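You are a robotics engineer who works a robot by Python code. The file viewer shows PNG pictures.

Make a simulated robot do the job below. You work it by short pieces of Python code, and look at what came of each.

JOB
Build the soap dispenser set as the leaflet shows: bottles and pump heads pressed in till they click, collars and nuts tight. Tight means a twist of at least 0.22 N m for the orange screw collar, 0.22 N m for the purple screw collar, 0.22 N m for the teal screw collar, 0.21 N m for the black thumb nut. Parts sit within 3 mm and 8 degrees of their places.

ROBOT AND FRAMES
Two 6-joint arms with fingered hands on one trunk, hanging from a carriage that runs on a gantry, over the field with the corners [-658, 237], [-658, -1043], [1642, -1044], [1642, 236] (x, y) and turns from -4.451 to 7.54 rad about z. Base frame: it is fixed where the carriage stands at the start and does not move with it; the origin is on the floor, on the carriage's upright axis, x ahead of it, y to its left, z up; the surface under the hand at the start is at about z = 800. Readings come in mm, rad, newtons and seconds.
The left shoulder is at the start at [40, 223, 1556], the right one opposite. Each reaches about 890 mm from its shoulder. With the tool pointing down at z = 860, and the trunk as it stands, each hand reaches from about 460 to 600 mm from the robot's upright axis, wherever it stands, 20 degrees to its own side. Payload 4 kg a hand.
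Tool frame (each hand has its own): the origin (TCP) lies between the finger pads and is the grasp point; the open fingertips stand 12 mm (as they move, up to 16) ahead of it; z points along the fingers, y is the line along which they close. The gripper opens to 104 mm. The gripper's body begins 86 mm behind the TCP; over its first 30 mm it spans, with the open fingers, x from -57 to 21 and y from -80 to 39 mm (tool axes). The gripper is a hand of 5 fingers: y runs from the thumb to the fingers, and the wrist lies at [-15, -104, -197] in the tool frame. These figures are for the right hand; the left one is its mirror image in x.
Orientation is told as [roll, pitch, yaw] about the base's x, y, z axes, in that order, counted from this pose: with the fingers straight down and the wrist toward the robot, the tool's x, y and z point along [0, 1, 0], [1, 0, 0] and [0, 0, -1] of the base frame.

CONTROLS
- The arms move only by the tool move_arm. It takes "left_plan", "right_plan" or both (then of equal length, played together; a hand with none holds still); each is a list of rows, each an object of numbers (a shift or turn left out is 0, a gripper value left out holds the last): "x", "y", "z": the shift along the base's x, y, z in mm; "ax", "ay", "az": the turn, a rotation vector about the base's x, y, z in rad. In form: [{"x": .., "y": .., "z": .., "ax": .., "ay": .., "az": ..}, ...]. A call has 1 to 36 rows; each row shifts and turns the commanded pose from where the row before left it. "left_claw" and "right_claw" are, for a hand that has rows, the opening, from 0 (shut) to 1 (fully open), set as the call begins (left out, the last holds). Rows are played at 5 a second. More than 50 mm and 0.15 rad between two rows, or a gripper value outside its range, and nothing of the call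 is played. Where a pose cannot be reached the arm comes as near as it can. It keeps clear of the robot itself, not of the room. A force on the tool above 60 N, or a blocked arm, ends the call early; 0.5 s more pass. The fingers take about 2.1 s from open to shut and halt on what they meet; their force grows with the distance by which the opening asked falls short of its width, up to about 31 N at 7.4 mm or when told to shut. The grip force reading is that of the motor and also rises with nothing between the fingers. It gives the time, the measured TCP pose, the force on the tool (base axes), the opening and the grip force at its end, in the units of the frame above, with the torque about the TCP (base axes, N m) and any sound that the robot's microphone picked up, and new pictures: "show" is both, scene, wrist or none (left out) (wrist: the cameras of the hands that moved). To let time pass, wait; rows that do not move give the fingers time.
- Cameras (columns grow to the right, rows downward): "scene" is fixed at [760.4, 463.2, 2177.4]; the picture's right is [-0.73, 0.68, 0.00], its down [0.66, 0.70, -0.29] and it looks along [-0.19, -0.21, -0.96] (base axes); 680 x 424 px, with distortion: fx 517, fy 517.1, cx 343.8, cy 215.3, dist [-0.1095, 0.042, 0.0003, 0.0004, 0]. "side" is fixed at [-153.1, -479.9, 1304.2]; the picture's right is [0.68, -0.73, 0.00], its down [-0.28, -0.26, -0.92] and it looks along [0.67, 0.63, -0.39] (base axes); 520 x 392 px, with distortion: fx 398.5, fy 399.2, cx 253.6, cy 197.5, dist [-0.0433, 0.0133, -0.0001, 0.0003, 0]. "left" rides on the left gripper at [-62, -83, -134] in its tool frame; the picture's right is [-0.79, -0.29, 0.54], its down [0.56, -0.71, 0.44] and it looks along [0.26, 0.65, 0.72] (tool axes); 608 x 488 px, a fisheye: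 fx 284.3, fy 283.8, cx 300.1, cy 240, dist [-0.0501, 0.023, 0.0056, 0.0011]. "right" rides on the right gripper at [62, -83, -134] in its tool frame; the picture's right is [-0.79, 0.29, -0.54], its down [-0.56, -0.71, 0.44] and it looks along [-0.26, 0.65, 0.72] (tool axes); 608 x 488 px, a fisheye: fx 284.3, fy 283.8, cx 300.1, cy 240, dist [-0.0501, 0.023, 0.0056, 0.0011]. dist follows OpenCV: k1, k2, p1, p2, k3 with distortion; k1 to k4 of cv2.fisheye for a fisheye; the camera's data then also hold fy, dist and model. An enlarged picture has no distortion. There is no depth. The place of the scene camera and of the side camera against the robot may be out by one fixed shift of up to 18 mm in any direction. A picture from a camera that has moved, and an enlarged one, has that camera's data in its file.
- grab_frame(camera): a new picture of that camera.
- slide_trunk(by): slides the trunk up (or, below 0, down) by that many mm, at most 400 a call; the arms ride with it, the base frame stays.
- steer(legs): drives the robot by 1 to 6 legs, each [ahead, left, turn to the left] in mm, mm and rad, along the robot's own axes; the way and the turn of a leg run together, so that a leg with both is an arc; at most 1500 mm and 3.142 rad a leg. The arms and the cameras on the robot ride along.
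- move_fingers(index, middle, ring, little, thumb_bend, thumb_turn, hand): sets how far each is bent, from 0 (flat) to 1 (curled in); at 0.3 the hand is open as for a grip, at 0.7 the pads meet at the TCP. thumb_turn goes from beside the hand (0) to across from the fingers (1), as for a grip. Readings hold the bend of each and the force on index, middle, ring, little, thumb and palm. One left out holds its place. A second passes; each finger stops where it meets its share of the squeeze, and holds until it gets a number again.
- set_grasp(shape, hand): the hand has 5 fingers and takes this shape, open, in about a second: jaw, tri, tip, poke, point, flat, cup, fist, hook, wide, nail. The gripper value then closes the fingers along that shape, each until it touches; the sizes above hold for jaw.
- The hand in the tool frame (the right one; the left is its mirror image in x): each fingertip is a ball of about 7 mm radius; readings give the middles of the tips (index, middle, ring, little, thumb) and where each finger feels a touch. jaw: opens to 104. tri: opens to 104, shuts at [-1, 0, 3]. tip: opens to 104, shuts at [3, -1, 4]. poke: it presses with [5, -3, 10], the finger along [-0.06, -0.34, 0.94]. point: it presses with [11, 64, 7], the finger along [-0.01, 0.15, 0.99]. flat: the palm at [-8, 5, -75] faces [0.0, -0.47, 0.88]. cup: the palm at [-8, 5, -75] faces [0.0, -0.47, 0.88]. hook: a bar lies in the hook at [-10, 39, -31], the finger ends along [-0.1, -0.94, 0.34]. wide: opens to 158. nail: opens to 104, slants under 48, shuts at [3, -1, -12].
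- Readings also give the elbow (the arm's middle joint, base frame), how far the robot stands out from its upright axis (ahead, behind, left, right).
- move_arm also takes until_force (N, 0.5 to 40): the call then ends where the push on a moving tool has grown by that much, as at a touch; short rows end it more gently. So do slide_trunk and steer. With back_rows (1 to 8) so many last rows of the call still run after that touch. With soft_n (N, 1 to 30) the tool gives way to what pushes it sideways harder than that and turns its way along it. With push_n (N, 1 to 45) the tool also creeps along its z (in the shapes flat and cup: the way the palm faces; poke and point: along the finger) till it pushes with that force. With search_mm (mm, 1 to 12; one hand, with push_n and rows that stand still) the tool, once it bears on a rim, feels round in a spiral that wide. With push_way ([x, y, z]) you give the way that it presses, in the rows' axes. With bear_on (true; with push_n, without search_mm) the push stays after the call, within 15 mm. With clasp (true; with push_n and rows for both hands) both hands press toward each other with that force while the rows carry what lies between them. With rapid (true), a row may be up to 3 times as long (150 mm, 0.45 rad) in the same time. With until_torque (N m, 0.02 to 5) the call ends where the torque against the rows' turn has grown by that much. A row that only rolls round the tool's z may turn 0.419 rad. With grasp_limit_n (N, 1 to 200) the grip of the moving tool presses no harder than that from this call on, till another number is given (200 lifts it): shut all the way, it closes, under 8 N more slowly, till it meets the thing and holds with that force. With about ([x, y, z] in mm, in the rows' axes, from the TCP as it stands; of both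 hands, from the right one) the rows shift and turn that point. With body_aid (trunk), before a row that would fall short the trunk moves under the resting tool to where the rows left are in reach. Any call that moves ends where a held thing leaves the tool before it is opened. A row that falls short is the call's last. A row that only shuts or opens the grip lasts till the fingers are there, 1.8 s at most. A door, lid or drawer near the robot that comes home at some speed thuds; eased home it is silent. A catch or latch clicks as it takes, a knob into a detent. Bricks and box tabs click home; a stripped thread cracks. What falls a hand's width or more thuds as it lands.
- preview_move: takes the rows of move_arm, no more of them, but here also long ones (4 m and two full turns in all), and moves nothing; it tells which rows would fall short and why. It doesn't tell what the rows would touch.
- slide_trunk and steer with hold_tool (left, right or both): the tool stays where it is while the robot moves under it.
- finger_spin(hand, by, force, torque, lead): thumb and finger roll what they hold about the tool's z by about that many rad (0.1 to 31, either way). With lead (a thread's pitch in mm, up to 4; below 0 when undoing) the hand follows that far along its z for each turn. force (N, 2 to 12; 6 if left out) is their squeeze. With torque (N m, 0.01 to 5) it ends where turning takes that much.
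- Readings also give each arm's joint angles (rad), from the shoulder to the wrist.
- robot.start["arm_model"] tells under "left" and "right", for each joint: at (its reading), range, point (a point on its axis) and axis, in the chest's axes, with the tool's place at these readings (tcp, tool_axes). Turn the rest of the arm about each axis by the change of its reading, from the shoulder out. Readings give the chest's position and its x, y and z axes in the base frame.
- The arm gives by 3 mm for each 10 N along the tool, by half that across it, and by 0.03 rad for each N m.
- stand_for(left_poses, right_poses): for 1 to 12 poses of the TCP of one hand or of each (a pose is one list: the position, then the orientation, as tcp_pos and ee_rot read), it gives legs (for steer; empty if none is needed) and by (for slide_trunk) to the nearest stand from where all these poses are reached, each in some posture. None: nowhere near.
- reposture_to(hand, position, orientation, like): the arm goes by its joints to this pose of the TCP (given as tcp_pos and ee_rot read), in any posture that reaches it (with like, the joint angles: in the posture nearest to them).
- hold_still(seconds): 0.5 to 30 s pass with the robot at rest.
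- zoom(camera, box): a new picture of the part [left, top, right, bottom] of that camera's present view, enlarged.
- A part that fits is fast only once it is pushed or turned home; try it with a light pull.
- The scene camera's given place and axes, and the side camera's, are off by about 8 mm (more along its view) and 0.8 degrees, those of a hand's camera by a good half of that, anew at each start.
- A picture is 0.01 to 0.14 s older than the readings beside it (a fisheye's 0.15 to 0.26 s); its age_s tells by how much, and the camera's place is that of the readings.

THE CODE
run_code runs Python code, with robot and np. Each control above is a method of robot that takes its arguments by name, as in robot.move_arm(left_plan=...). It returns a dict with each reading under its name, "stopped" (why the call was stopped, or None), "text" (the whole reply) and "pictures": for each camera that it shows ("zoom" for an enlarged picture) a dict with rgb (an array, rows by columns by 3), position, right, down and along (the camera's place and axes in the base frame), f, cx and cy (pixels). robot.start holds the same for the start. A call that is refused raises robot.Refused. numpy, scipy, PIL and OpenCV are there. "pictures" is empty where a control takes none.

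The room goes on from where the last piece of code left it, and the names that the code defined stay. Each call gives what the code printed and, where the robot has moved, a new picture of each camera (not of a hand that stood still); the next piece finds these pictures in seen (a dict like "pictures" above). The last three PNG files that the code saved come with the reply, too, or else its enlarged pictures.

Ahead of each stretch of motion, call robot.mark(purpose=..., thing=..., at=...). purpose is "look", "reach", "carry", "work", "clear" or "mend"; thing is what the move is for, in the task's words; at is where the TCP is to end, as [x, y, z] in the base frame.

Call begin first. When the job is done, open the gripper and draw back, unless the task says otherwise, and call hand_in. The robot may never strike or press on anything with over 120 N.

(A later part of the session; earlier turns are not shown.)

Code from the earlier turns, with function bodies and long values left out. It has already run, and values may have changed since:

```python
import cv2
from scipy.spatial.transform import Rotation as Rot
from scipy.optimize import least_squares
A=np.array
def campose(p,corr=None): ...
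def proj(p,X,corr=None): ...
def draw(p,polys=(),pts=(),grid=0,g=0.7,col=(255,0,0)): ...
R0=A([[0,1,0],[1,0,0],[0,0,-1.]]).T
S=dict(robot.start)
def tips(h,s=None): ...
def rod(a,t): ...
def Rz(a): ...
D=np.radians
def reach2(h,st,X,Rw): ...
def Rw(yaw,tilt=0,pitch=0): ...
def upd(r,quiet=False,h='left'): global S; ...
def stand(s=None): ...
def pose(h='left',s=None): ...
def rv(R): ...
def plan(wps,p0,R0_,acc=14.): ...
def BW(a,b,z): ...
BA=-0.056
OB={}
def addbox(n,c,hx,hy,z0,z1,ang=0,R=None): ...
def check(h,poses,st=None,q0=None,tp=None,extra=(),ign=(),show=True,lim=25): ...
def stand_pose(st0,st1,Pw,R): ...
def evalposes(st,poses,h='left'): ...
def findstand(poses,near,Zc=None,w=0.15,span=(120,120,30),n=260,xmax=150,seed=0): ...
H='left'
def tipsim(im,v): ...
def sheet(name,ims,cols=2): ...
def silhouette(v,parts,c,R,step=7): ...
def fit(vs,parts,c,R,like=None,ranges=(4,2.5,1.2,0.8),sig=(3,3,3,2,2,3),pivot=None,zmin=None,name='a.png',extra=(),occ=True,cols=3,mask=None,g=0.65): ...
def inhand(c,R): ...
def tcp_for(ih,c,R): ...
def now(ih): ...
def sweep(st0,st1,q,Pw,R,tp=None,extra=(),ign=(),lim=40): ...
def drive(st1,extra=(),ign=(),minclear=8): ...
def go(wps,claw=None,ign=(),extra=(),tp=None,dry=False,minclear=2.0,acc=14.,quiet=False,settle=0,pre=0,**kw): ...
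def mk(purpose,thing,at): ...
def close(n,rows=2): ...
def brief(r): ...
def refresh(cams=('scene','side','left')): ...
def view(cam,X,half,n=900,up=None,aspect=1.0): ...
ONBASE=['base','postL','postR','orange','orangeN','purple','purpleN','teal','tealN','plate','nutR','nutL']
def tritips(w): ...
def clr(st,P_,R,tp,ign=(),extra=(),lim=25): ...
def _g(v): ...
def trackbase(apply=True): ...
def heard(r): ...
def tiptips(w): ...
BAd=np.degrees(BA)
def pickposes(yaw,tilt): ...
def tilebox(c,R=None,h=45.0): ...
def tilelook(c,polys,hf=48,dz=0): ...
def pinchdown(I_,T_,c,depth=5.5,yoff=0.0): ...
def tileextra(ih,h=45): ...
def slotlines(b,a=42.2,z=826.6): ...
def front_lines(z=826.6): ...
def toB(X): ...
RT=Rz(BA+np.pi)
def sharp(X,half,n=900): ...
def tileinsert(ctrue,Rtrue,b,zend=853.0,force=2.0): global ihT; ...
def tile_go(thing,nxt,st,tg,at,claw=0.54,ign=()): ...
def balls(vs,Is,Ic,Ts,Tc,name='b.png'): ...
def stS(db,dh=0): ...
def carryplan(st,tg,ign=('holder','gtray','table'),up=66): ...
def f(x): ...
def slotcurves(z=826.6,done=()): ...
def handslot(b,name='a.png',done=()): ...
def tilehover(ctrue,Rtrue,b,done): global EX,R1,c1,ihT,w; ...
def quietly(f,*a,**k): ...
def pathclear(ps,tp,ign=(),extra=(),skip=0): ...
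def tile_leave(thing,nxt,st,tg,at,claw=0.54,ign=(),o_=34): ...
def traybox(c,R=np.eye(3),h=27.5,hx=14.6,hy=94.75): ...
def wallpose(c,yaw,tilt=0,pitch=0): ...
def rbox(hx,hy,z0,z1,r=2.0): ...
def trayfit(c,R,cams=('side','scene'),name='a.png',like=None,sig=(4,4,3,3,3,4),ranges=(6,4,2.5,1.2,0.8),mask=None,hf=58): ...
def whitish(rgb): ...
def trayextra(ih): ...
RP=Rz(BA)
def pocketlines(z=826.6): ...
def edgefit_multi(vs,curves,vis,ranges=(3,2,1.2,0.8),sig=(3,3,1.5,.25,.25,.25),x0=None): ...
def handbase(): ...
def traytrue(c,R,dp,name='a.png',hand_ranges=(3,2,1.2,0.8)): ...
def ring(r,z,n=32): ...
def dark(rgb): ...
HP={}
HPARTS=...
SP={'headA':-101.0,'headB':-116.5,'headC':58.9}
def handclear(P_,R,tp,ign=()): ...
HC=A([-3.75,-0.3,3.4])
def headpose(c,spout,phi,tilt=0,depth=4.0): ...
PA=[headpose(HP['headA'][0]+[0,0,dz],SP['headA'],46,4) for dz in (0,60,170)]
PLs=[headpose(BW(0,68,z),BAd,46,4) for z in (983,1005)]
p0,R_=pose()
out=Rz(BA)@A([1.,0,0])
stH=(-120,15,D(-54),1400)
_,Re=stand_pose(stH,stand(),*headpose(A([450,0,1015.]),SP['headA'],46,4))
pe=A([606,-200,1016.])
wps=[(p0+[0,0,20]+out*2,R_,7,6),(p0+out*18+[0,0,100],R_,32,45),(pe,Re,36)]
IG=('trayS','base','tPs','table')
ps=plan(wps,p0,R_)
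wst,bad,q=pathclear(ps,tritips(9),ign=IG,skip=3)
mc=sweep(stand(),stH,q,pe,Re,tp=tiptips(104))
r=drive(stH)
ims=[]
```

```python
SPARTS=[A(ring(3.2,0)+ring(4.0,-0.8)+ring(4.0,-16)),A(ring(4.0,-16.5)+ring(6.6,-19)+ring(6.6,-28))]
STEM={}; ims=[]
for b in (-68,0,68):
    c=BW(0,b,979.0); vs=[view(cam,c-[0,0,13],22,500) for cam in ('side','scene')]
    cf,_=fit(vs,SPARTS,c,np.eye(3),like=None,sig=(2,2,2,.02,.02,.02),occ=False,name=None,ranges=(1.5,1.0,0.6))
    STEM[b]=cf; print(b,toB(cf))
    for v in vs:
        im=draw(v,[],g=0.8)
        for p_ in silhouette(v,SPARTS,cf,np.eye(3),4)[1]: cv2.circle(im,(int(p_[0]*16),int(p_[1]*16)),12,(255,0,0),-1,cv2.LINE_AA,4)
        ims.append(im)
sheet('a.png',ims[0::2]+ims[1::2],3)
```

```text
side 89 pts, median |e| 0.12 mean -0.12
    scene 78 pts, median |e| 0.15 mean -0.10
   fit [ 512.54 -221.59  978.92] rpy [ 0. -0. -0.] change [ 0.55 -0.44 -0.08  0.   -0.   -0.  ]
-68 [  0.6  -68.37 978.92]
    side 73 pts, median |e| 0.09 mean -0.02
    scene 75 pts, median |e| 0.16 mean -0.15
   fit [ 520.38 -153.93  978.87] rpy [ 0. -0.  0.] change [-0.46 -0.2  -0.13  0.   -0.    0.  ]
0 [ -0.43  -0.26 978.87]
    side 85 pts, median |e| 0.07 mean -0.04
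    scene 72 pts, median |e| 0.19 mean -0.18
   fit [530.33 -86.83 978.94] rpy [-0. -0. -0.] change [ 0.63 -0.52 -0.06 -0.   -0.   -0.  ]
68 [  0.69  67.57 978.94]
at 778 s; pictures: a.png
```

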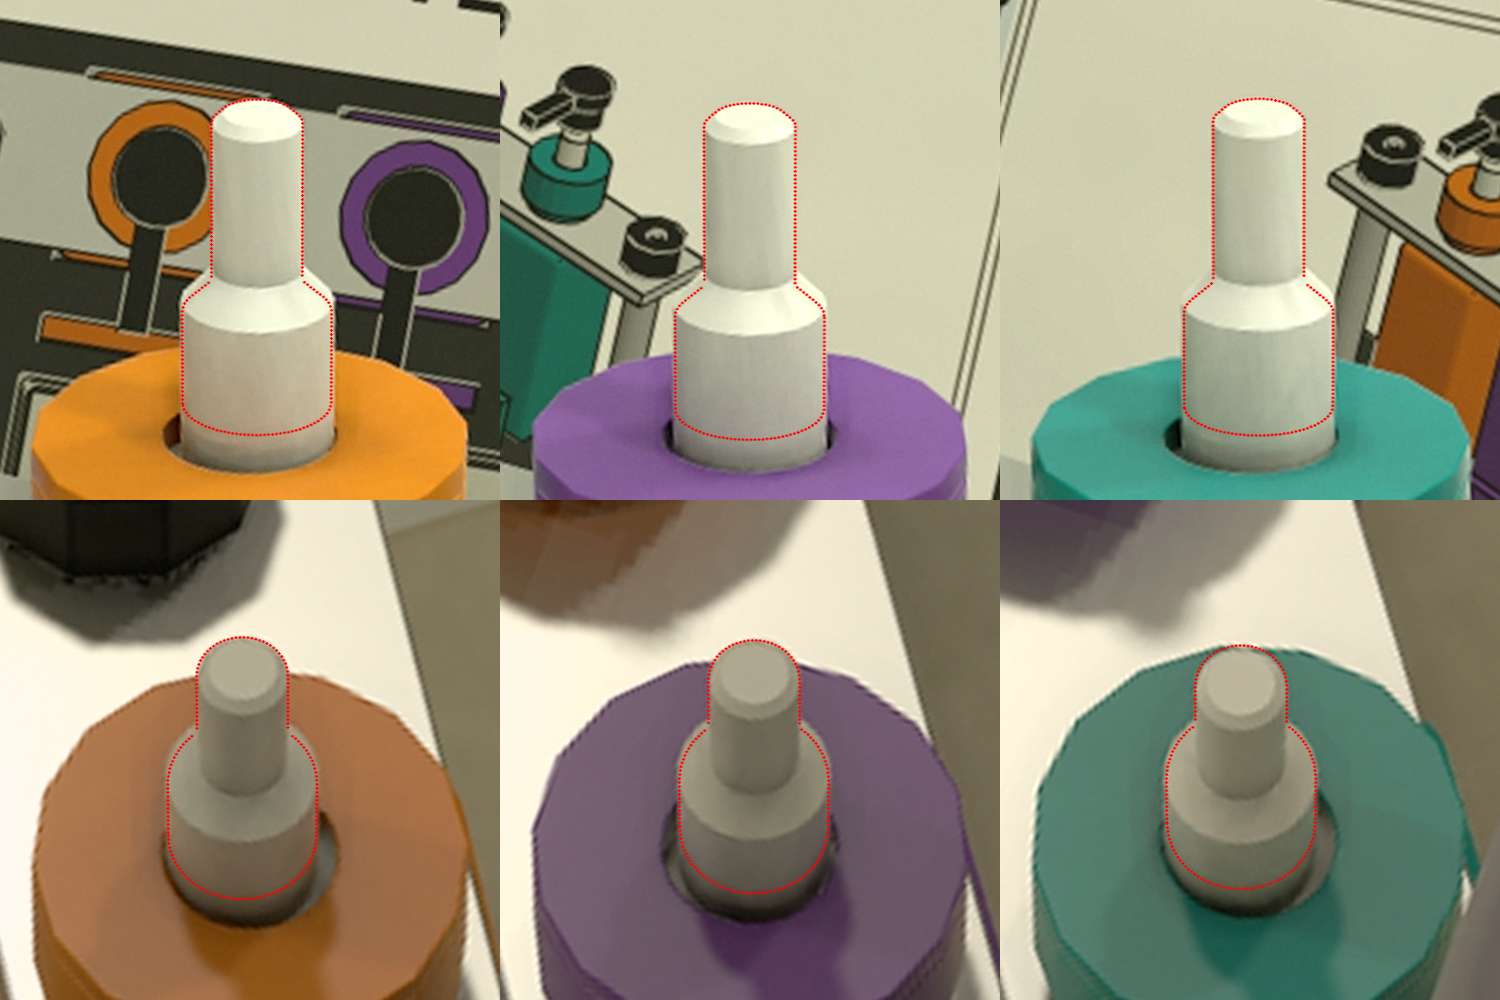

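```python
def headlines(c,R):
    return [[c+R@A(p) for p in ring(12.65,z,33)+ring(12.65,z,33)[:1]] for z in (0,)]+[[c+R@A(p) for p in ring(10.65,-18.7,33)+ring(10.65,-18.7,33)[:1]]]+[[c+R@A(p) for p in ([12,3.65,-1.2],[39.5,3.65,-1.2],[39.5,-3.65,-1.2],[12,-3.65,-1.2])]]
def headlook(c,R,hf=40,dz=0,cams=('side','scene','left')):
    refresh(); ims=[]; vs={}
    for cam in cams:
        v=view(cam,A(c)+[0,0,dz],hf,600); vs[cam]=v; ims.append(tipsim(draw(v,headlines(c,R),g=0.6),v))
    sheet('a.png',ims,3); return vs
cA=A([421.2,-5.4,819.2]); RA=Rz(D(SP['headA']))
wps=[(*headpose(cA+[0,0,70],SP['headA'],46,4),36,30),(*headpose(cA+[0,0,15],SP['headA'],46,4),12)]
r=go(wps,claw=0.32,tp=tiptips(60),acc=10,settle=3,ign=('headA',),minclear=10); print(heard(r),S['left_fingertips'])
vs=headlook(cA,RA,dz=3); print(tips('left')[[0,4]])
```

```text
left 11 rows; unreachable [] margins [0.78 1.1  0.74 0.79 0.54 1.23] min|q6| 1.16 max dq 0.15 near: {'table': (21.2, 'hand11', 10)}
t 781.5 stop: None | tcp [424.4, -8.2, 833.3] rot [   4.3    0.2 -146.8] F [0.0, 0.7, 0.5] M [0.02, -0.01, 0.01] w 31.9 gf 0.1 [0.0, 0.1, 0.0, 0.0, 0.1, 0.1]
   >> left joints allow a turn about the tool's z of: [0.873, -4.363]
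   off target [ 1.54  0.3  -0.55] [-0.12 -0.35  0.21]
[] [[-7.1, 22.2, 3.1], [10.3, -2.7, -47.2], [26.5, -6.6, -55.4], [41.0, -9.7, -62.4], [0.1, -25.0, 2.3]]
[[402.09 -14.62 829.59]
 [445.47   5.27 831.11]]
at 781 s; pictures: scene, left, side, a.png
```

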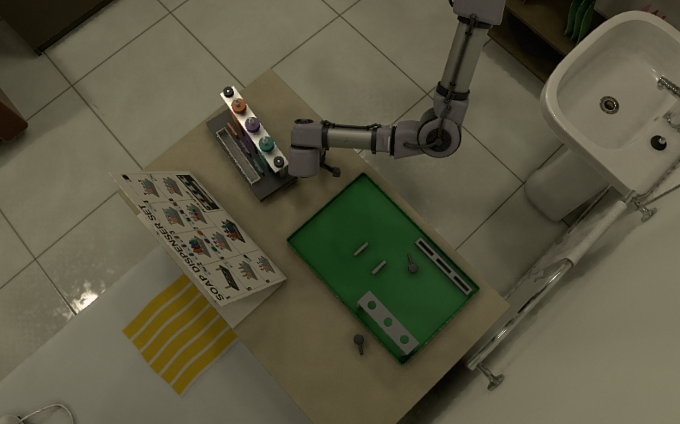

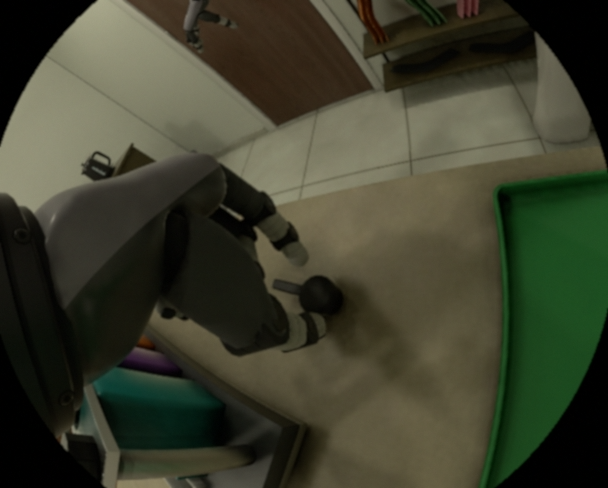

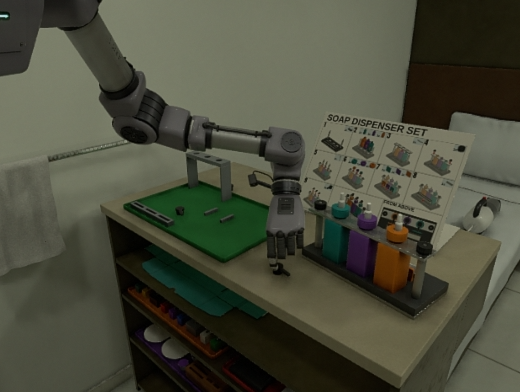

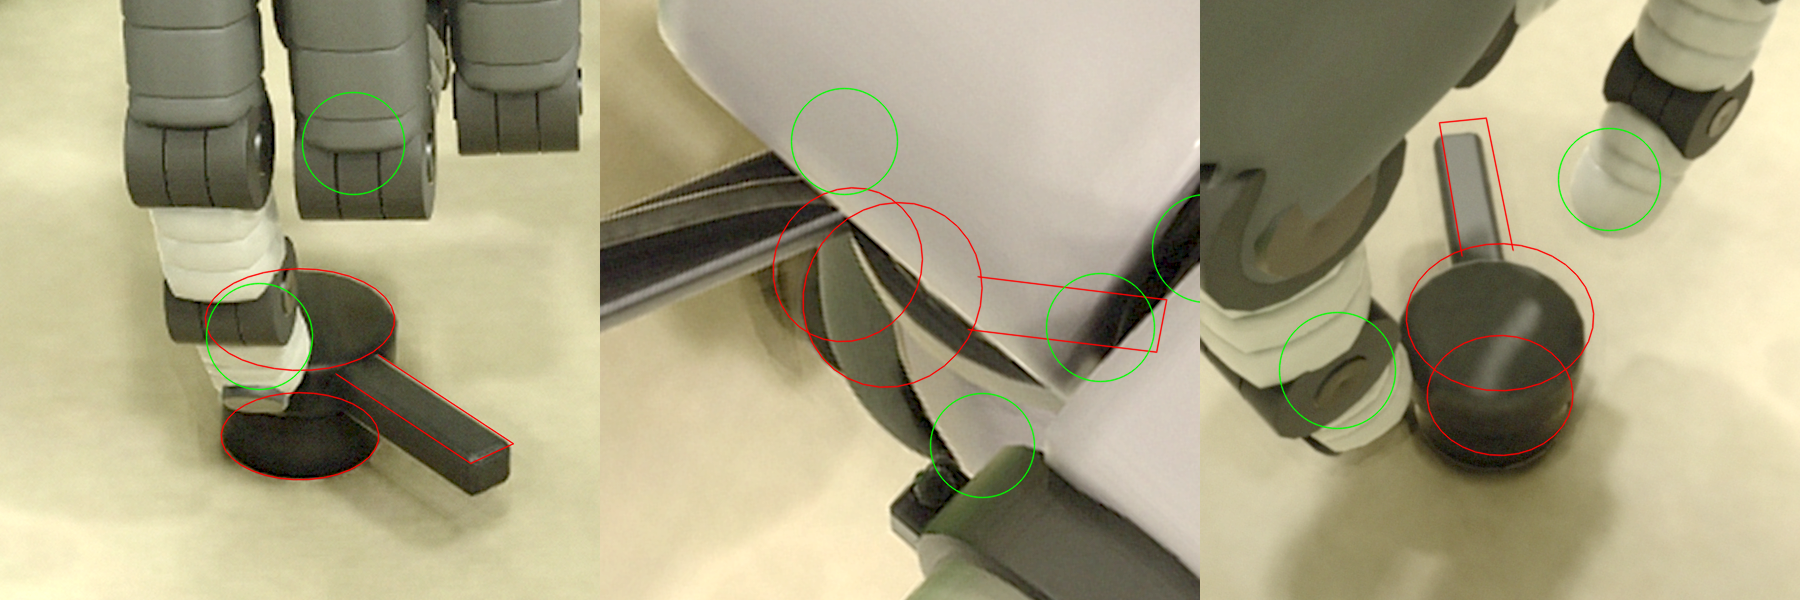

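```python
def handdelta(vs,c,R,obs,name='b.png'):
    """true hand minus read hand: the head's outline in the hand camera, fingertip centres picked in the pictures"""
    v=vs['left']; cf,Rf=quietly(fit,[v],HPARTS,c,R,like=None,sig=(4,4,.02,.02,.02,.02),name=name,ranges=(4,2.5,1.2,0.8))
    u=proj(v,cf); T=tips('left')
    def f(x):
        e=list((proj(v,c-x[:3])-u)*v['mmpp']/0.2)
        for cam,i,uv in obs:
            X=T[i]+x[3:6 if i==0 else 6][:3]*(i==0)+x[6:9]*(i==4)+(x[:3] if cam!='left' else 0)
            e+=list((proj(vs[cam],X)-uv)*vs[cam]['mmpp']/0.4)
        return np.r_[e,x[:3]/1.5,x[3:]/0.8]
    x=least_squares(f,np.zeros(9)).x; I_=T[0]+x[:3]+x[3:6]; T_=T[4]+x[:3]+x[6:9]
    print('   delta',x[:3],'index',I_,'thumb',T_,'mid - head',(I_+T_)/2-c); return I_,T_,x[:3]
I_,T_,dl=handdelta(vs,cA,RA,[('side',0,(257,345)),('left',0,(422,186))])
# the thumb's reading has the same offset in the hand as the index's
T_=T_+(I_-tips('left')[0]-dl); print((I_+T_)/2-cA)
```

```text
delta [-1.59 -1.63  0.53] index [399.66 -15.61 829.7 ] thumb [443.88   3.64 831.64] mid - head [ 0.57 -0.59 11.47]
[ 0.16 -0.27 11.26]
at 781 s; pictures: b.png
```

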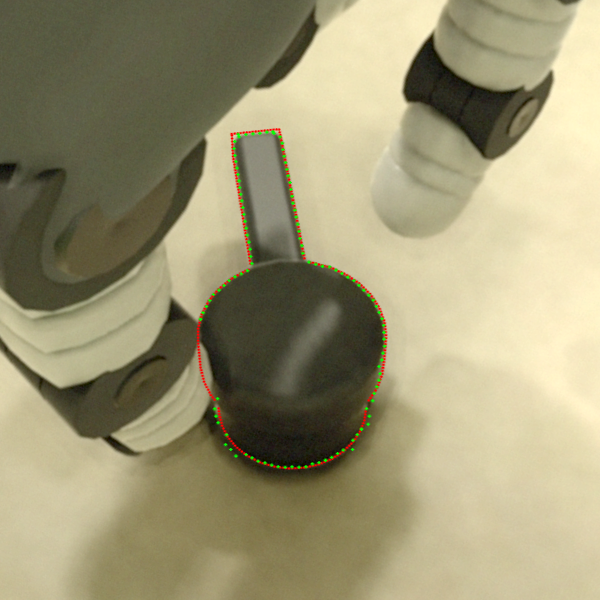

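```python
def headdown(I_,T_,c,depth=3.8,pitch=-2.0,N=10):
    p0,R_=pose(); m=(I_+T_)/2; Rn=R_@rod(A([1.,0,0]),D(pitch)); dR=Rn@R_.T
    mt=(tips('left')[0]+tips('left')[4])/2
    P1=mt+A([c[0]-m[0],c[1]-m[1],0])+dR@(p0-mt)
    r=go([(P1+[0,0,-4],Rn,4,2),(P1+[0,0,c[2]-depth-m[2]],Rn,4.5)],acc=3,minclear=-20,until_force=2.5); brief(r)
    if not r['stopped']: r=close(N); brief(r); print(S['left_fingertips'])
    return r
r=headdown(I_,T_,cA)
vs=headlook(cA,RA,dz=-3,hf=34,cams=('side','left'))
```

```text
left 6 rows; unreachable [] margins [1.08 1.07 1.04 1.48 0.53 1.15] min|q6| 1.46 max dq 0.02 near: {'table': (6.0, 'hand27', 5), 'headA': (-1.3, 'hand11', 4), 'plate': (24.1, 'hand4', 5)}
t 783.0 stop: None | tcp [423.5, -6.3, 818.9] rot [   4.1   -1.8 -146.8] F [-0.6, -0.5, -0.4] M [0.01, -0.02, 0.0] w 31.9 gf 0.0 [0.1, 0.2, 0.0, 0.1, 0.0, 0.1]
   >> left joints allow a turn about the tool's z of: [0.873, -4.363]
   off target [-0.82  1.58  0.61] [0.16 0.18 0.09]
t 783.0 yaw -146.8 z 818.9 toolF [0.06 0.76 0.43] Mz 0.0 w 31.9 [0.1, 0.2, 0.0, 0.1, 0.0, 0.1] |  []
t 784.5 yaw -146.8 z 819.3 toolF [-1.13 -0.16 -0.99] Mz -0.02 w 17.4 [9.3, 0.0, 0.1, 0.1, 9.3, 0.1] |  []
[[-7.3, 15.4, 5.1], [10.3, -3.1, -53.4], [26.6, -7.2, -61.0], [41.6, -10.3, -67.0], [2.4, -17.8, 3.6]]
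at 785 s; pictures: scene, left, side, a.png
```

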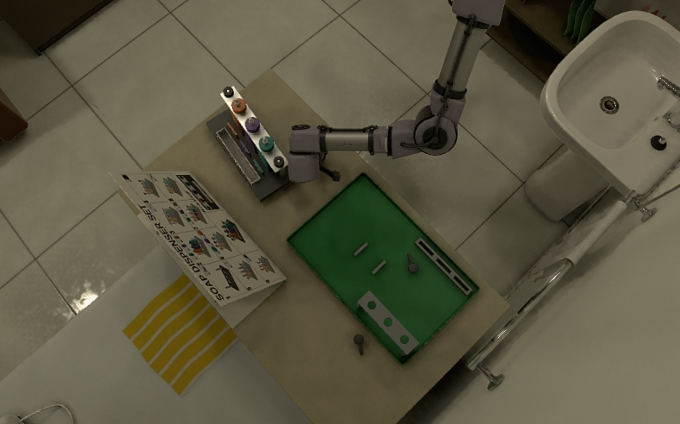

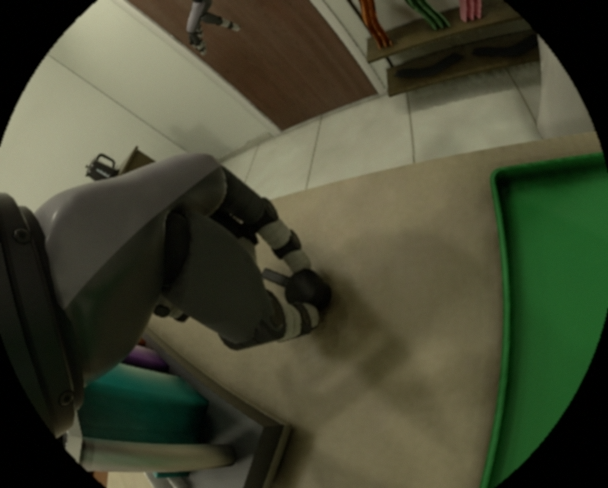

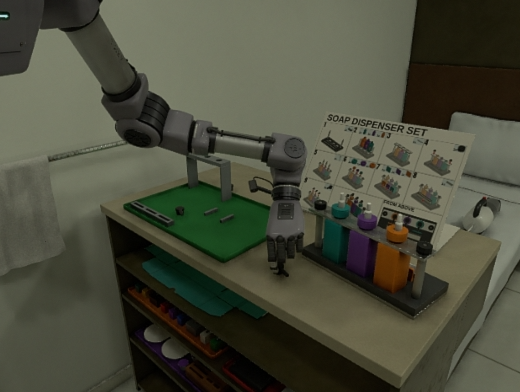

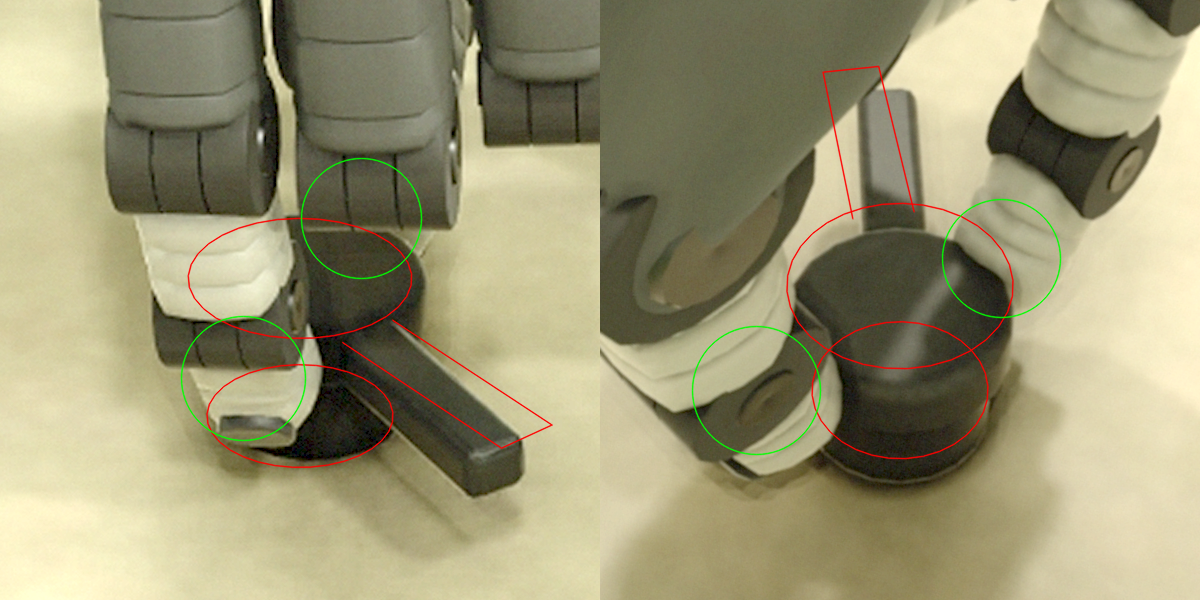

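```python
c,R=fit([vs['side']],HPARTS,cA+[1.2,-1.0,0],Rz(D(SP['headA']-8)),sig=(1.5,1.5,.3,1.5,1.5,4),name='b.png',ranges=(2.5,1.5,0.8))
IH=inhand(c,R); OB.pop('headA',None); tp=A(S['left_fingertips']); print(IH[0])
def headextra(ih): return [(ih[0]+ih[1]@A(p),r) for p,r in (([0,0,-9],13.),([22,0,-3.5],5.),([35,0,-3.5],5.))]
EX=headextra(IH); RH=Rz(BA); p0,R_=pose()
Pt,Rt=tcp_for(IH,STEM[68]+[0,0,18.7+6],RH)
Rm=Rot.from_rotvec(rv(Rt@R_.T)*0.45).as_matrix()@R_
wps=[(p0+[0,0,40],R_,14,15),(A([432,-20,1005.]),Rm,36,50),(Pt+[0,0,10],Rt,30,8),(Pt,Rt,6)]
ps=plan(wps,p0,R_,10); print(len(ps),pathclear(ps,tp,extra=EX,ign=('table','pumpT'))[:2],pathclear(ps,tp,extra=EX,ign=('table',))[:2],Pt,np.degrees(Rot.from_matrix(Rt@R0.T).as_euler('xyz')))
```

```text
side 86 pts, median |e| 0.12 mean 0.07
   fit [422.74  -5.97 819.22] rpy [   0.12    0.78 -109.27] change [ 0.34  0.43  0.02  0.7  -0.37 -0.27]
[-0.94  0.65  0.03]
25 ((28.3, 'plate', 'hand4', 0), 16) ((2.6, 'pumpT', 'held', 24), 16) [ 530.54  -85.71 1003.72] [  4.45  -2.41 -45.08]
at 785 s; pictures: b.png
```

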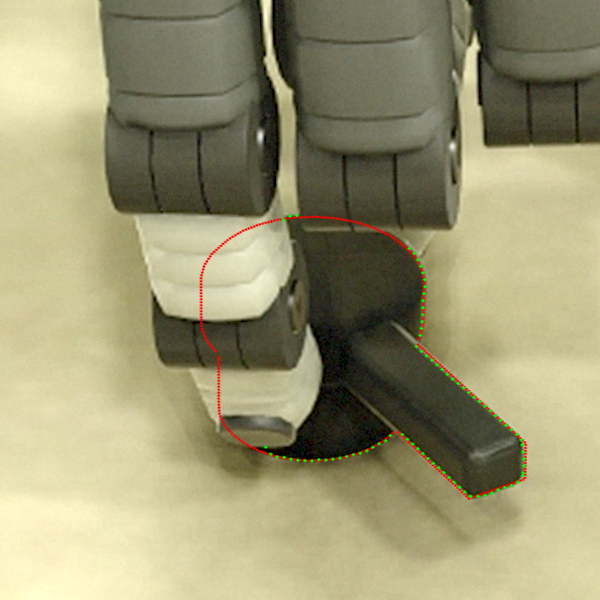

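```python
for mid,fr in (((432,-20,1005),0.45),((432,-20,1005),0.15),((450,-10,1005),0.1),((460,-20,1005),0.2),((440,-60,1000),0.2),((440,-40,990),0.7)):
    Rm=Rot.from_rotvec(rv(Rt@R_.T)*fr).as_matrix()@R_
    wps=[(p0+[0,0,40],R_,14,15),(A(mid,float),Rm,36,50),(Pt+[0,0,10],Rt,30,8),(Pt,Rt,6)]
    ps=plan(wps,p0,R_,10); print(mid,fr); check(H,ps,tp=tp,extra=EX,ign=('table','pumpT'),lim=30)
print(np.round(reach2(H,stand(),Pt,Rt)[0],2),S['left_joint angles'])
```

```text
(432, -20, 1005) 0.45
left 25 rows; unreachable [9, 10, 11, 12, 13, 14, 15, 16, 17, 18, 19, 20, 21, 22, 23, 24] margins [0.11 0.12 0.53 0.   0.54 1.1 ] min|q6| 0.02 max dq 1.03 near: {'plate': (28.3, 'hand4', 0)}
(432, -20, 1005) 0.15
left 28 rows; unreachable [11, 12, 13, 14, 15, 16, 17, 18, 19, 20, 21, 22, 23, 24, 25, 26, 27] margins [0.11 0.12 0.56 0.   0.54 1.19] min|q6| 0.02 max dq 0.43 near: {'plate': (28.2, 'hand4', 0)}
(450, -10, 1005) 0.1
left 29 rows; unreachable [14, 15, 16, 17, 18, 19, 20, 21, 22, 23, 24, 25, 26, 27, 28] margins [0.11 0.12 0.58 0.   0.54 1.19] min|q6| 0.04 max dq 0.43 near: {'plate': (28.2, 'hand4', 0)}
(460, -20, 1005) 0.2
left 27 rows; unreachable [13, 14, 15, 16, 17, 18, 19, 20, 21, 22, 23, 24, 25, 26] margins [0.11 0.12 0.58 0.   0.54 1.19] min|q6| 0.04 max dq 0.39 near: {'plate': (28.2, 'hand4', 0)}
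(440, -60, 1000) 0.2
left 27 rows; unreachable [] margins [0.76 1.1  0.47 1.22 0.54 1.19] min|q6| 0.69 max dq 0.14 near: {'plate': (28.2, 'hand4', 0)}
(440, -40, 990) 0.7
left 24 rows; unreachable [13, 14, 15] margins [0.1  0.57 0.42 1.3  0.54 0.79] min|q6| 0.24 max dq 0.64 near: {'plate': (28.3, 'hand4', 0)}
[-0.13  0.74  0.    1.98  0.38 -1.15  0.45] [-0.044, 0.672, 0.0, 1.403, 1.363, -1.473, -1.841]
at 785 s; pictures: none, as the robot has not moved
```

```python
Rm=Rot.from_rotvec(rv(Rt@R_.T)*0.25).as_matrix()@R_
wps=[(p0+[0,0,45],R_,14,18),(A([446,-66,1000.]),Rm,38,55),(Pt+[0,0,10],Rt,36,8),(Pt,Rt,6)]
mk('carry','pump head',Pt-[0,0,18])
r=go(wps,tp=tp,extra=EX,ign=('table','pumpT'),acc=10,settle=3,minclear=15); brief(r); print(S['left_fingertips'])
def stemlines(b): 
    s=STEM[b]; return [[s+A(p) for p in ring(4,-0.8,24)+ring(4,-0.8,24)[:1]],[s+A(p) for p in ring(6.7,-18.5,24)+ring(6.7,-18.5,24)[:1]]]
def hoverlook(b,hf=32):
    refresh(); c,R=now(IH); ims=[]; vs={}
    for cam in ('side','scene','left'):
        v=view(cam,(c+STEM[b])/2+Rz(BA)@A([4,0,-4]),hf,640); vs[cam]=v; ims.append(draw(v,headlines(c,R)+stemlines(b),g=0.6))
    sheet('a.png',ims,3); return vs
vs=hoverlook(68)
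```

```text
left 24 rows; unreachable [] margins [0.79 1.1  0.47 1.26 0.54 1.19] min|q6| 0.73 max dq 0.17 near: {}
t 790.1 stop: None | tcp [531.7, -89.0, 1002.8] rot [  4.6  -2.7 -45.5] F [0.8, -0.5, 0.5] M [0.03, -0.03, 0.03] w 20.2 gf 9.7 [9.3, 0.0, 0.0, 0.0, 9.4, 0.0]
   >> left joints allow a turn about the tool's z of: [1.92, -1.745]
   off target [ 1.16 -3.29 -0.92] [-0.06 -0.34 -0.41]
t 790.1 yaw -45.5 z 1002.8 toolF [ 0.26  0.94 -0.44] Mz 0.03 w 20.2 [9.3, 0.0, 0.0, 0.0, 9.4, 0.0] |  []
[[-7.1, 15.7, 4.5], [9.9, -2.3, -59.3], [27.4, -5.0, -64.9], [43.1, -7.4, -71.4], [0.9, -17.4, 3.1]]
at 790 s; pictures: scene, left, side, a.png
```

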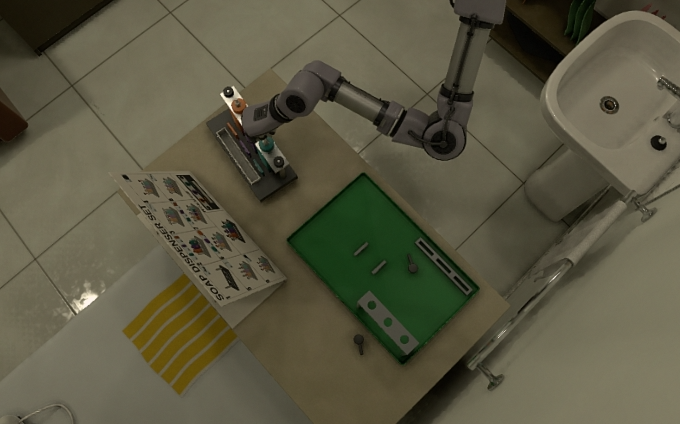

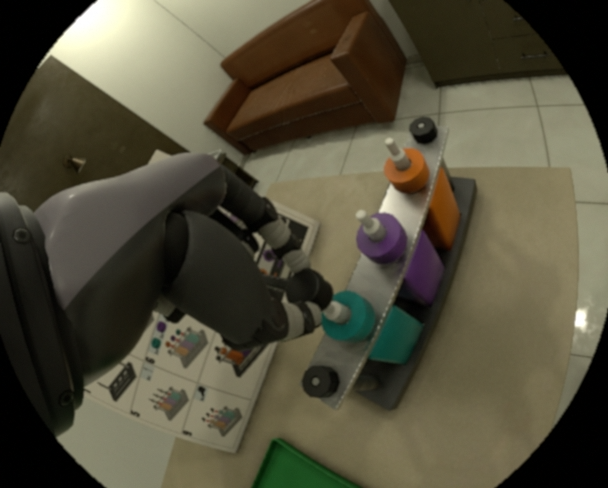

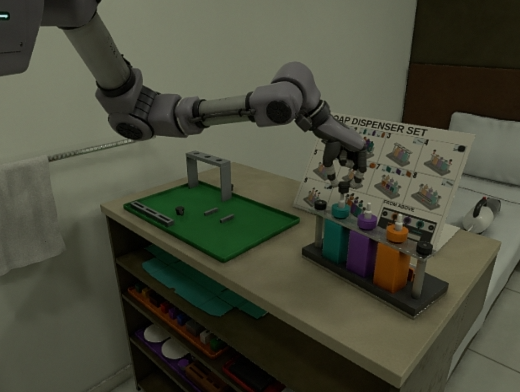

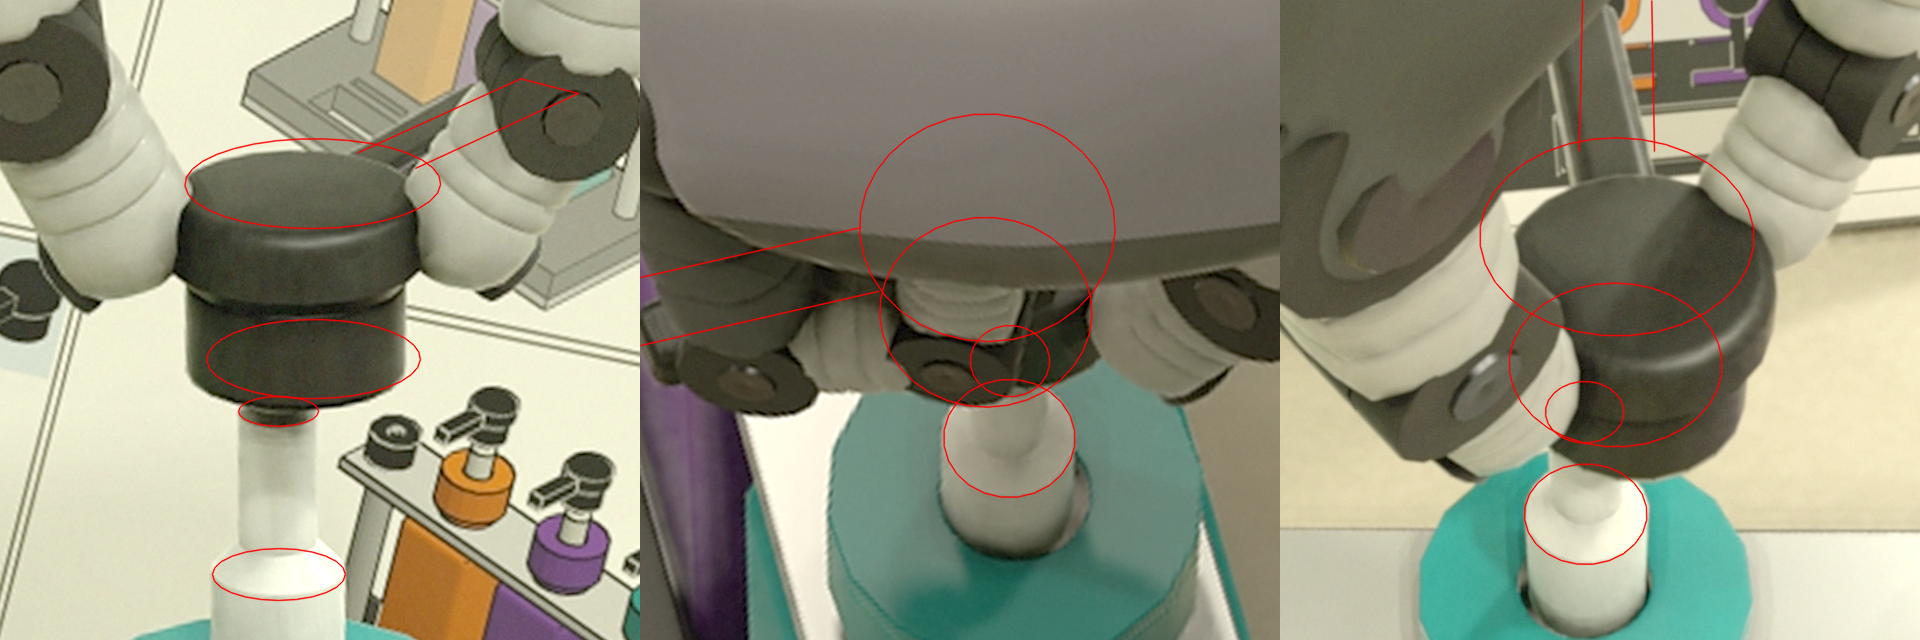

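```python
def headtrue(b,c,R,name='a.png',ranges=(3,2,1.2,0.8),sig=(3,3,2,2,2,12),zcut=None):
    s=STEM[b]; vl=view('left',s-[0,0,22],26,600)
    cs,_=quietly(fit,[vl],SPARTS[1:],s,np.eye(3),like=None,sig=(2,2,.02,.02,.02,.02),name=None,ranges=(2,1.2,0.8),occ=False,mask=lambda v,Xm,Xw:(Xm[:,2]<-18.9)&(Xm[:,2]>-27.9))
    # only the sideways part of that shift is seen
    rt=np.cross(s-campose(vl)[0],[0,0,1.]); rt/=np.linalg.norm(rt); sh=rt*np.dot(s-cs,rt)
    v1=view('side',c-[0,0,9],27,640); v2=view('left',c+R@A([8,0,-7]),32,640); v2['dpose']=np.r_[sh,0,0,0]
    c,R=quietly(fit,[v1,v2],HPARTS,c,R,like=None,sig=sig,ranges=ranges,name=name,cols=2,pivot=(0,0,-9),zmin=zcut)
    e=np.degrees(Rot.from_matrix(Rz(-BA)@R).as_euler('xyz'))
    print('   hand camera shift',sh,'| top - stem',Rz(-BA)@(c-s),'bottom - stem',Rz(-BA)@(c+R@A([0,0,-18.7])-s),'rpy',e); return c,R
c,R=now(IH)
ch,Rh=headtrue(68,c+[-2,0.8,-0.3],Rz(D(12))@R)
```

```text
hand camera shift [ 0.01  0.06 -0.  ] | top - stem [-2.93 -4.87 24.2 ] bottom - stem [-3.33 -4.82  5.5 ] rpy [0.31 1.19 7.71]
at 790 s; pictures: a.png
```

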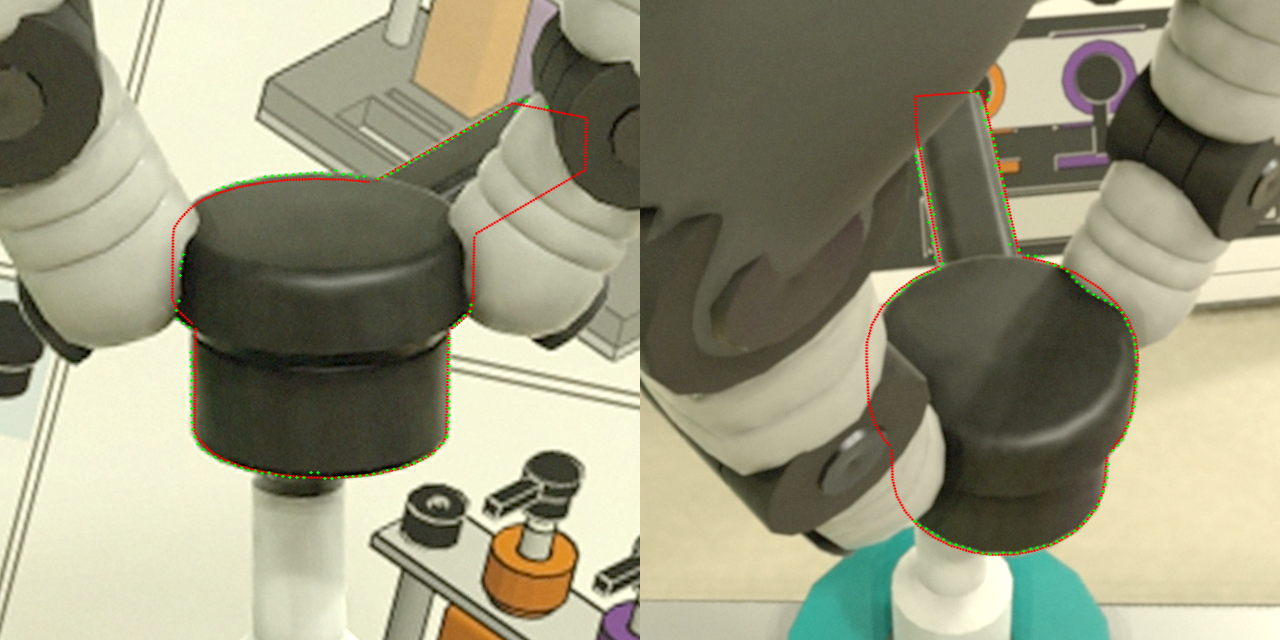

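```python
def headto(b,ch,Rh,gap,v=3):
    global IH
    IH=inhand(ch,Rh); r=go([(*tcp_for(IH,STEM[b]+[0,0,18.7+gap],RH),v)],acc=3,settle=3,minclear=-20); brief(r)
    refresh(); return headtrue(b,STEM[b]+[0,0,18.7+gap],RH,ranges=(2,1.2,0.8),sig=(2,2,2,1.5,1.5,4))
ch,Rh=headto(68,ch,Rh,2.0); print(S['left_fingertips'])
```

```text
left 15 rows; unreachable [] margins [0.98 1.13 0.54 2.38 0.87 2.57] min|q6| 1.02 max dq 0.01 near: {'pumpT': (9.9, 'hand27', 14)}
t 793.8 stop: None | tcp [534.3, -81.9, 1001.7] rot [  4.9  -3.4 -52.9] F [0.5, 0.1, 0.4] M [0.0, -0.04, -0.01] w 20.2 gf 10.3 [9.3, 0.0, 0.0, 0.1, 9.3, 0.0]
   >> left joints allow a turn about the tool's z of: [1.745, -2.094]
   off target [-1.21  3.34  2.31] [0.04 0.47 0.33]
t 793.8 yaw -52.9 z 1001.7 toolF [ 0.49  0.25 -0.35] Mz -0.01 w 20.2 [9.3, 0.0, 0.0, 0.1, 9.3, 0.0] |  []
   hand camera shift [-0.4  -1.22  0.  ] | top - stem [ 0.04  1.29 21.75] bottom - stem [0.17 1.21 3.05] rpy [-0.25 -0.4   0.27]
[[-7.1, 15.7, 4.5], [9.9, -2.3, -59.3], [27.4, -5.0, -64.9], [43.1, -7.4, -71.4], [0.4, -18.1, 2.9]]
at 794 s; pictures: scene, left, side, a.png
```

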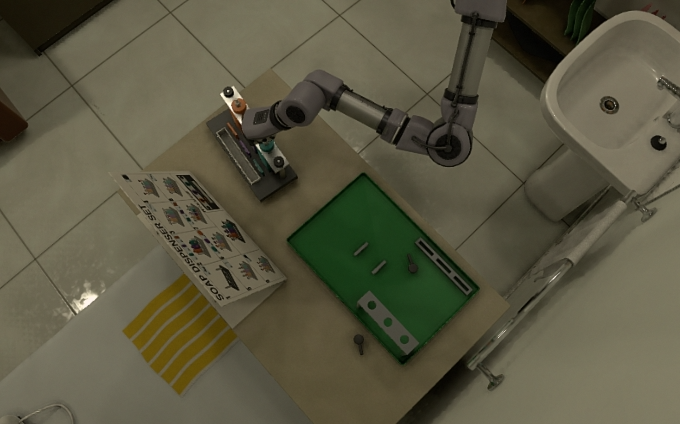

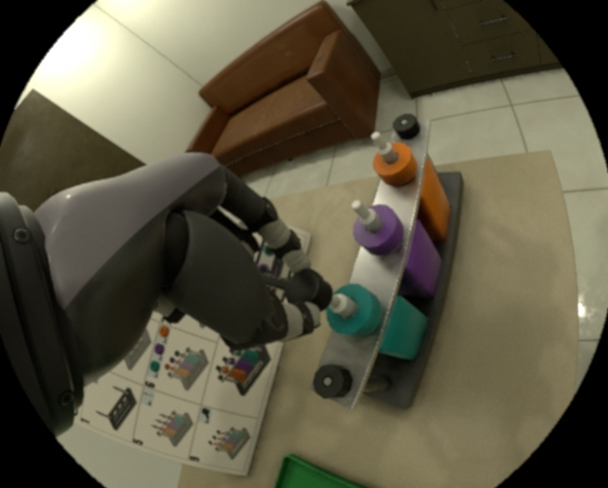

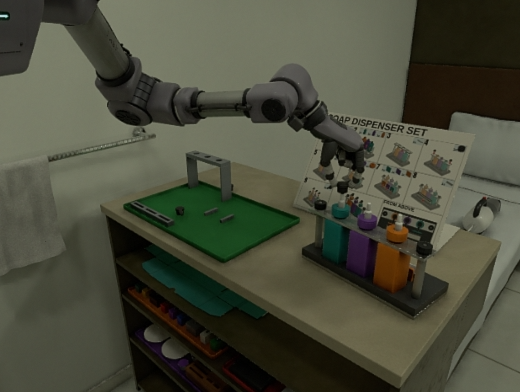

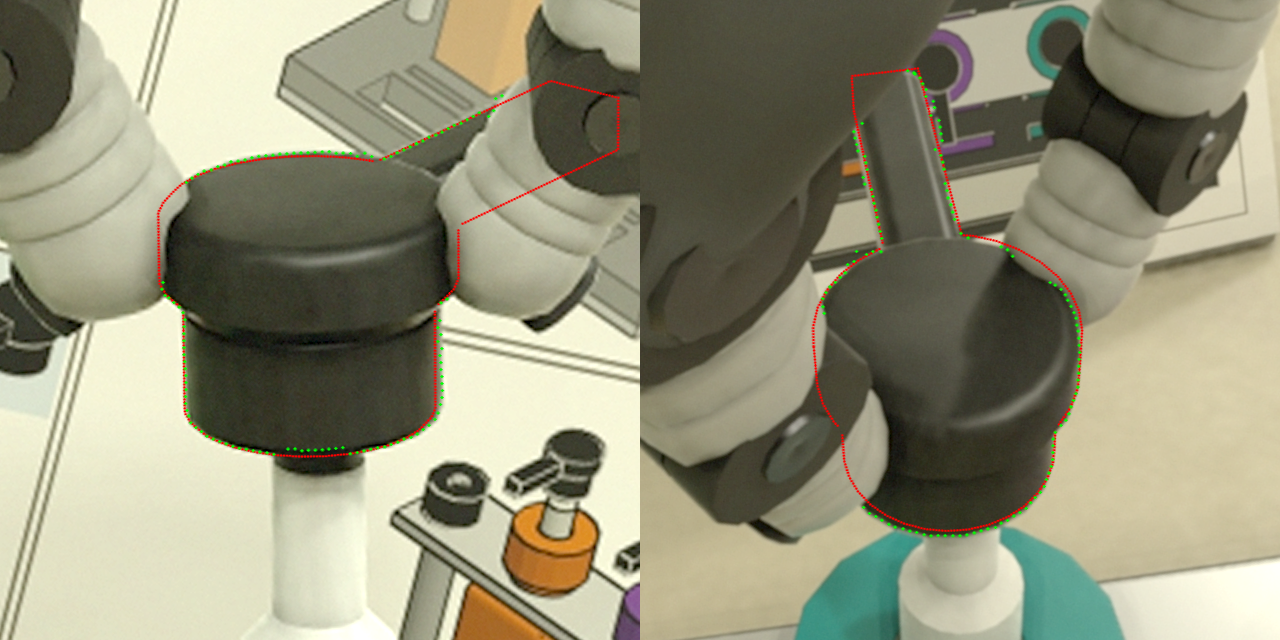

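```python
def headfeed(dab,down,step=0.9,force=1.8):
    d=Rz(BA)@A([dab[0],dab[1],0.]); rows=[dict(x=float(d[0]),y=float(d[1]),z=-0.3)] if np.linalg.norm(d)>0.1 else []
    rows+=[dict(z=-step)]*int(round(down/step))
    r=upd(robot.move_arm(left_plan=rows,until_force=force),quiet=True); brief(r); print('    F',r['left_force'],r['left_tcp_pos'],A(S['left_fingertips'])[[0,4]].tolist()); return r
def sidelook(b,name='a.png'):
    refresh(); s=STEM[b]; v1=view('side',s-[0,0,6],30,700); v2=view('left',s-[0,0,6],30,700)
    L=[[s+[0,0,z]+np.cross(s-campose(v1)[0],[0,0,1.])/np.linalg.norm((s-campose(v1)[0])[:2])*k for k in (-17,-14)] for z in range(-18,25,2)]
    sheet(name,[draw(v1,L+stemlines(b)[1:],g=0.6),draw(v2,[],g=0.6)],2); return v1,v2
r=headfeed((-0.4,-1.2),17)
c=STEM[68]+[0,0,ch[2]-STEM[68][2]+pose()[0][2]-1001.7]
refresh(); ch2,Rh2=headtrue(68,c,RH,ranges=(2,1.2,0.8),sig=(2,2,2,1.5,1.5,4))
```

```text
t 796.1 yaw -52.9 z 996.0 toolF [-0.39  0.2  -0.12] Mz 0.0 w 20.3 [9.4, 0.0, 0.0, 0.0, 9.6, 0.1] | stopped in row 9 (left hand): the force on the tool changed by as much ['heard: pop']
    F [-0.2, -0.4, 0.1] [535.0, -84.1, 996.0] [[-7.1, 15.7, 4.5], [0.4, -18.1, 2.9]]
   hand camera shift [-0.22 -0.71  0.  ] | top - stem [ 0.15  0.16 16.4 ] bottom - stem [ 0.09 -0.09 -2.3 ] rpy [-0.78  0.18 -0.32]
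at 796 s; pictures: scene, left, side, a.png
```

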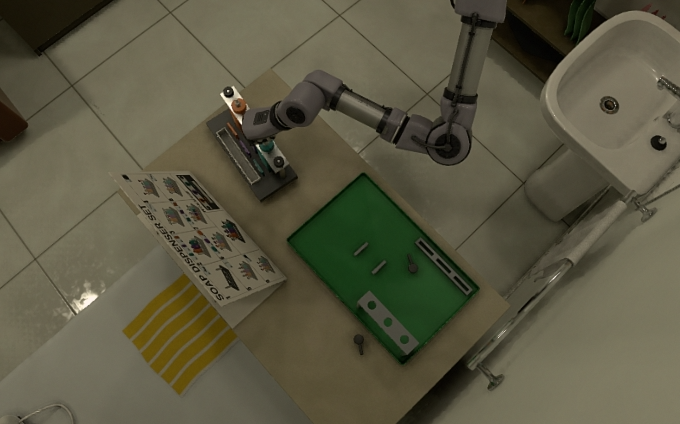

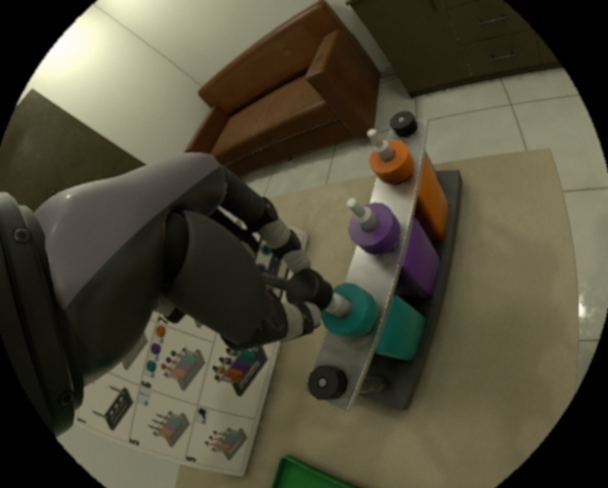

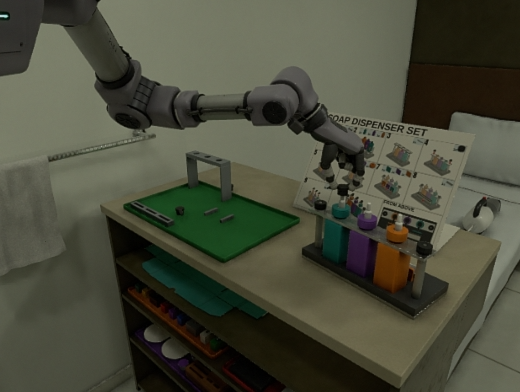

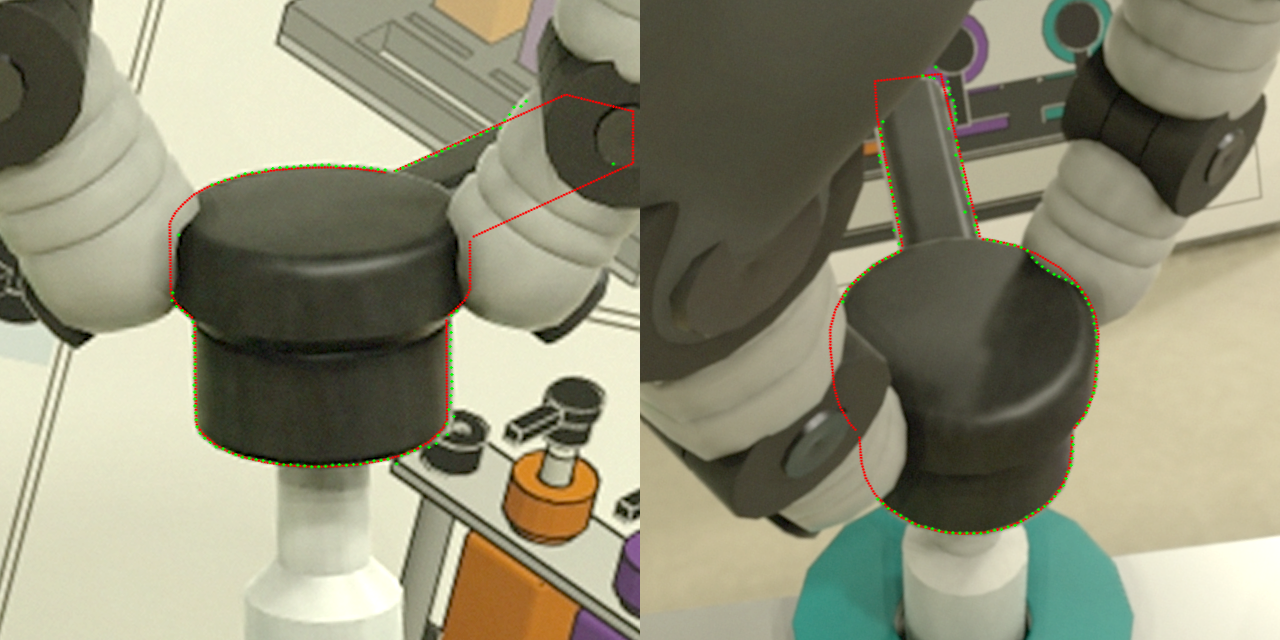

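```python
r=headfeed((0,0),14,step=1.0,force=3.0)
z0=ch2[2]+pose()[0][2]-996.0
refresh(); ch2,Rh2=headtrue(68,A([STEM[68][0],STEM[68][1],z0]),RH,ranges=(2,1.2,0.8),sig=(2,2,2,1.5,1.5,4))
```

```text
t 797.5 yaw -52.9 z 994.1 toolF [-0.65  0.01  0.05] Mz 0.01 w 20.7 [9.4, 0.0, 0.0, 0.0, 9.7, 0.0] | stopped in row 4 (left hand): the force on the tool changed by as much []
    F [-0.5, -0.4, -0.1] [534.5, -83.7, 994.1] [[-7.1, 15.7, 4.5], [0.4, -18.1, 2.9]]
   hand camera shift [-0.3  -0.97  0.  ] | top - stem [-1.36  0.4  16.1 ] bottom - stem [-2.09  0.14 -2.58] rpy [-0.81  2.25 -0.07]
at 797 s; pictures: scene, side, a.png
```

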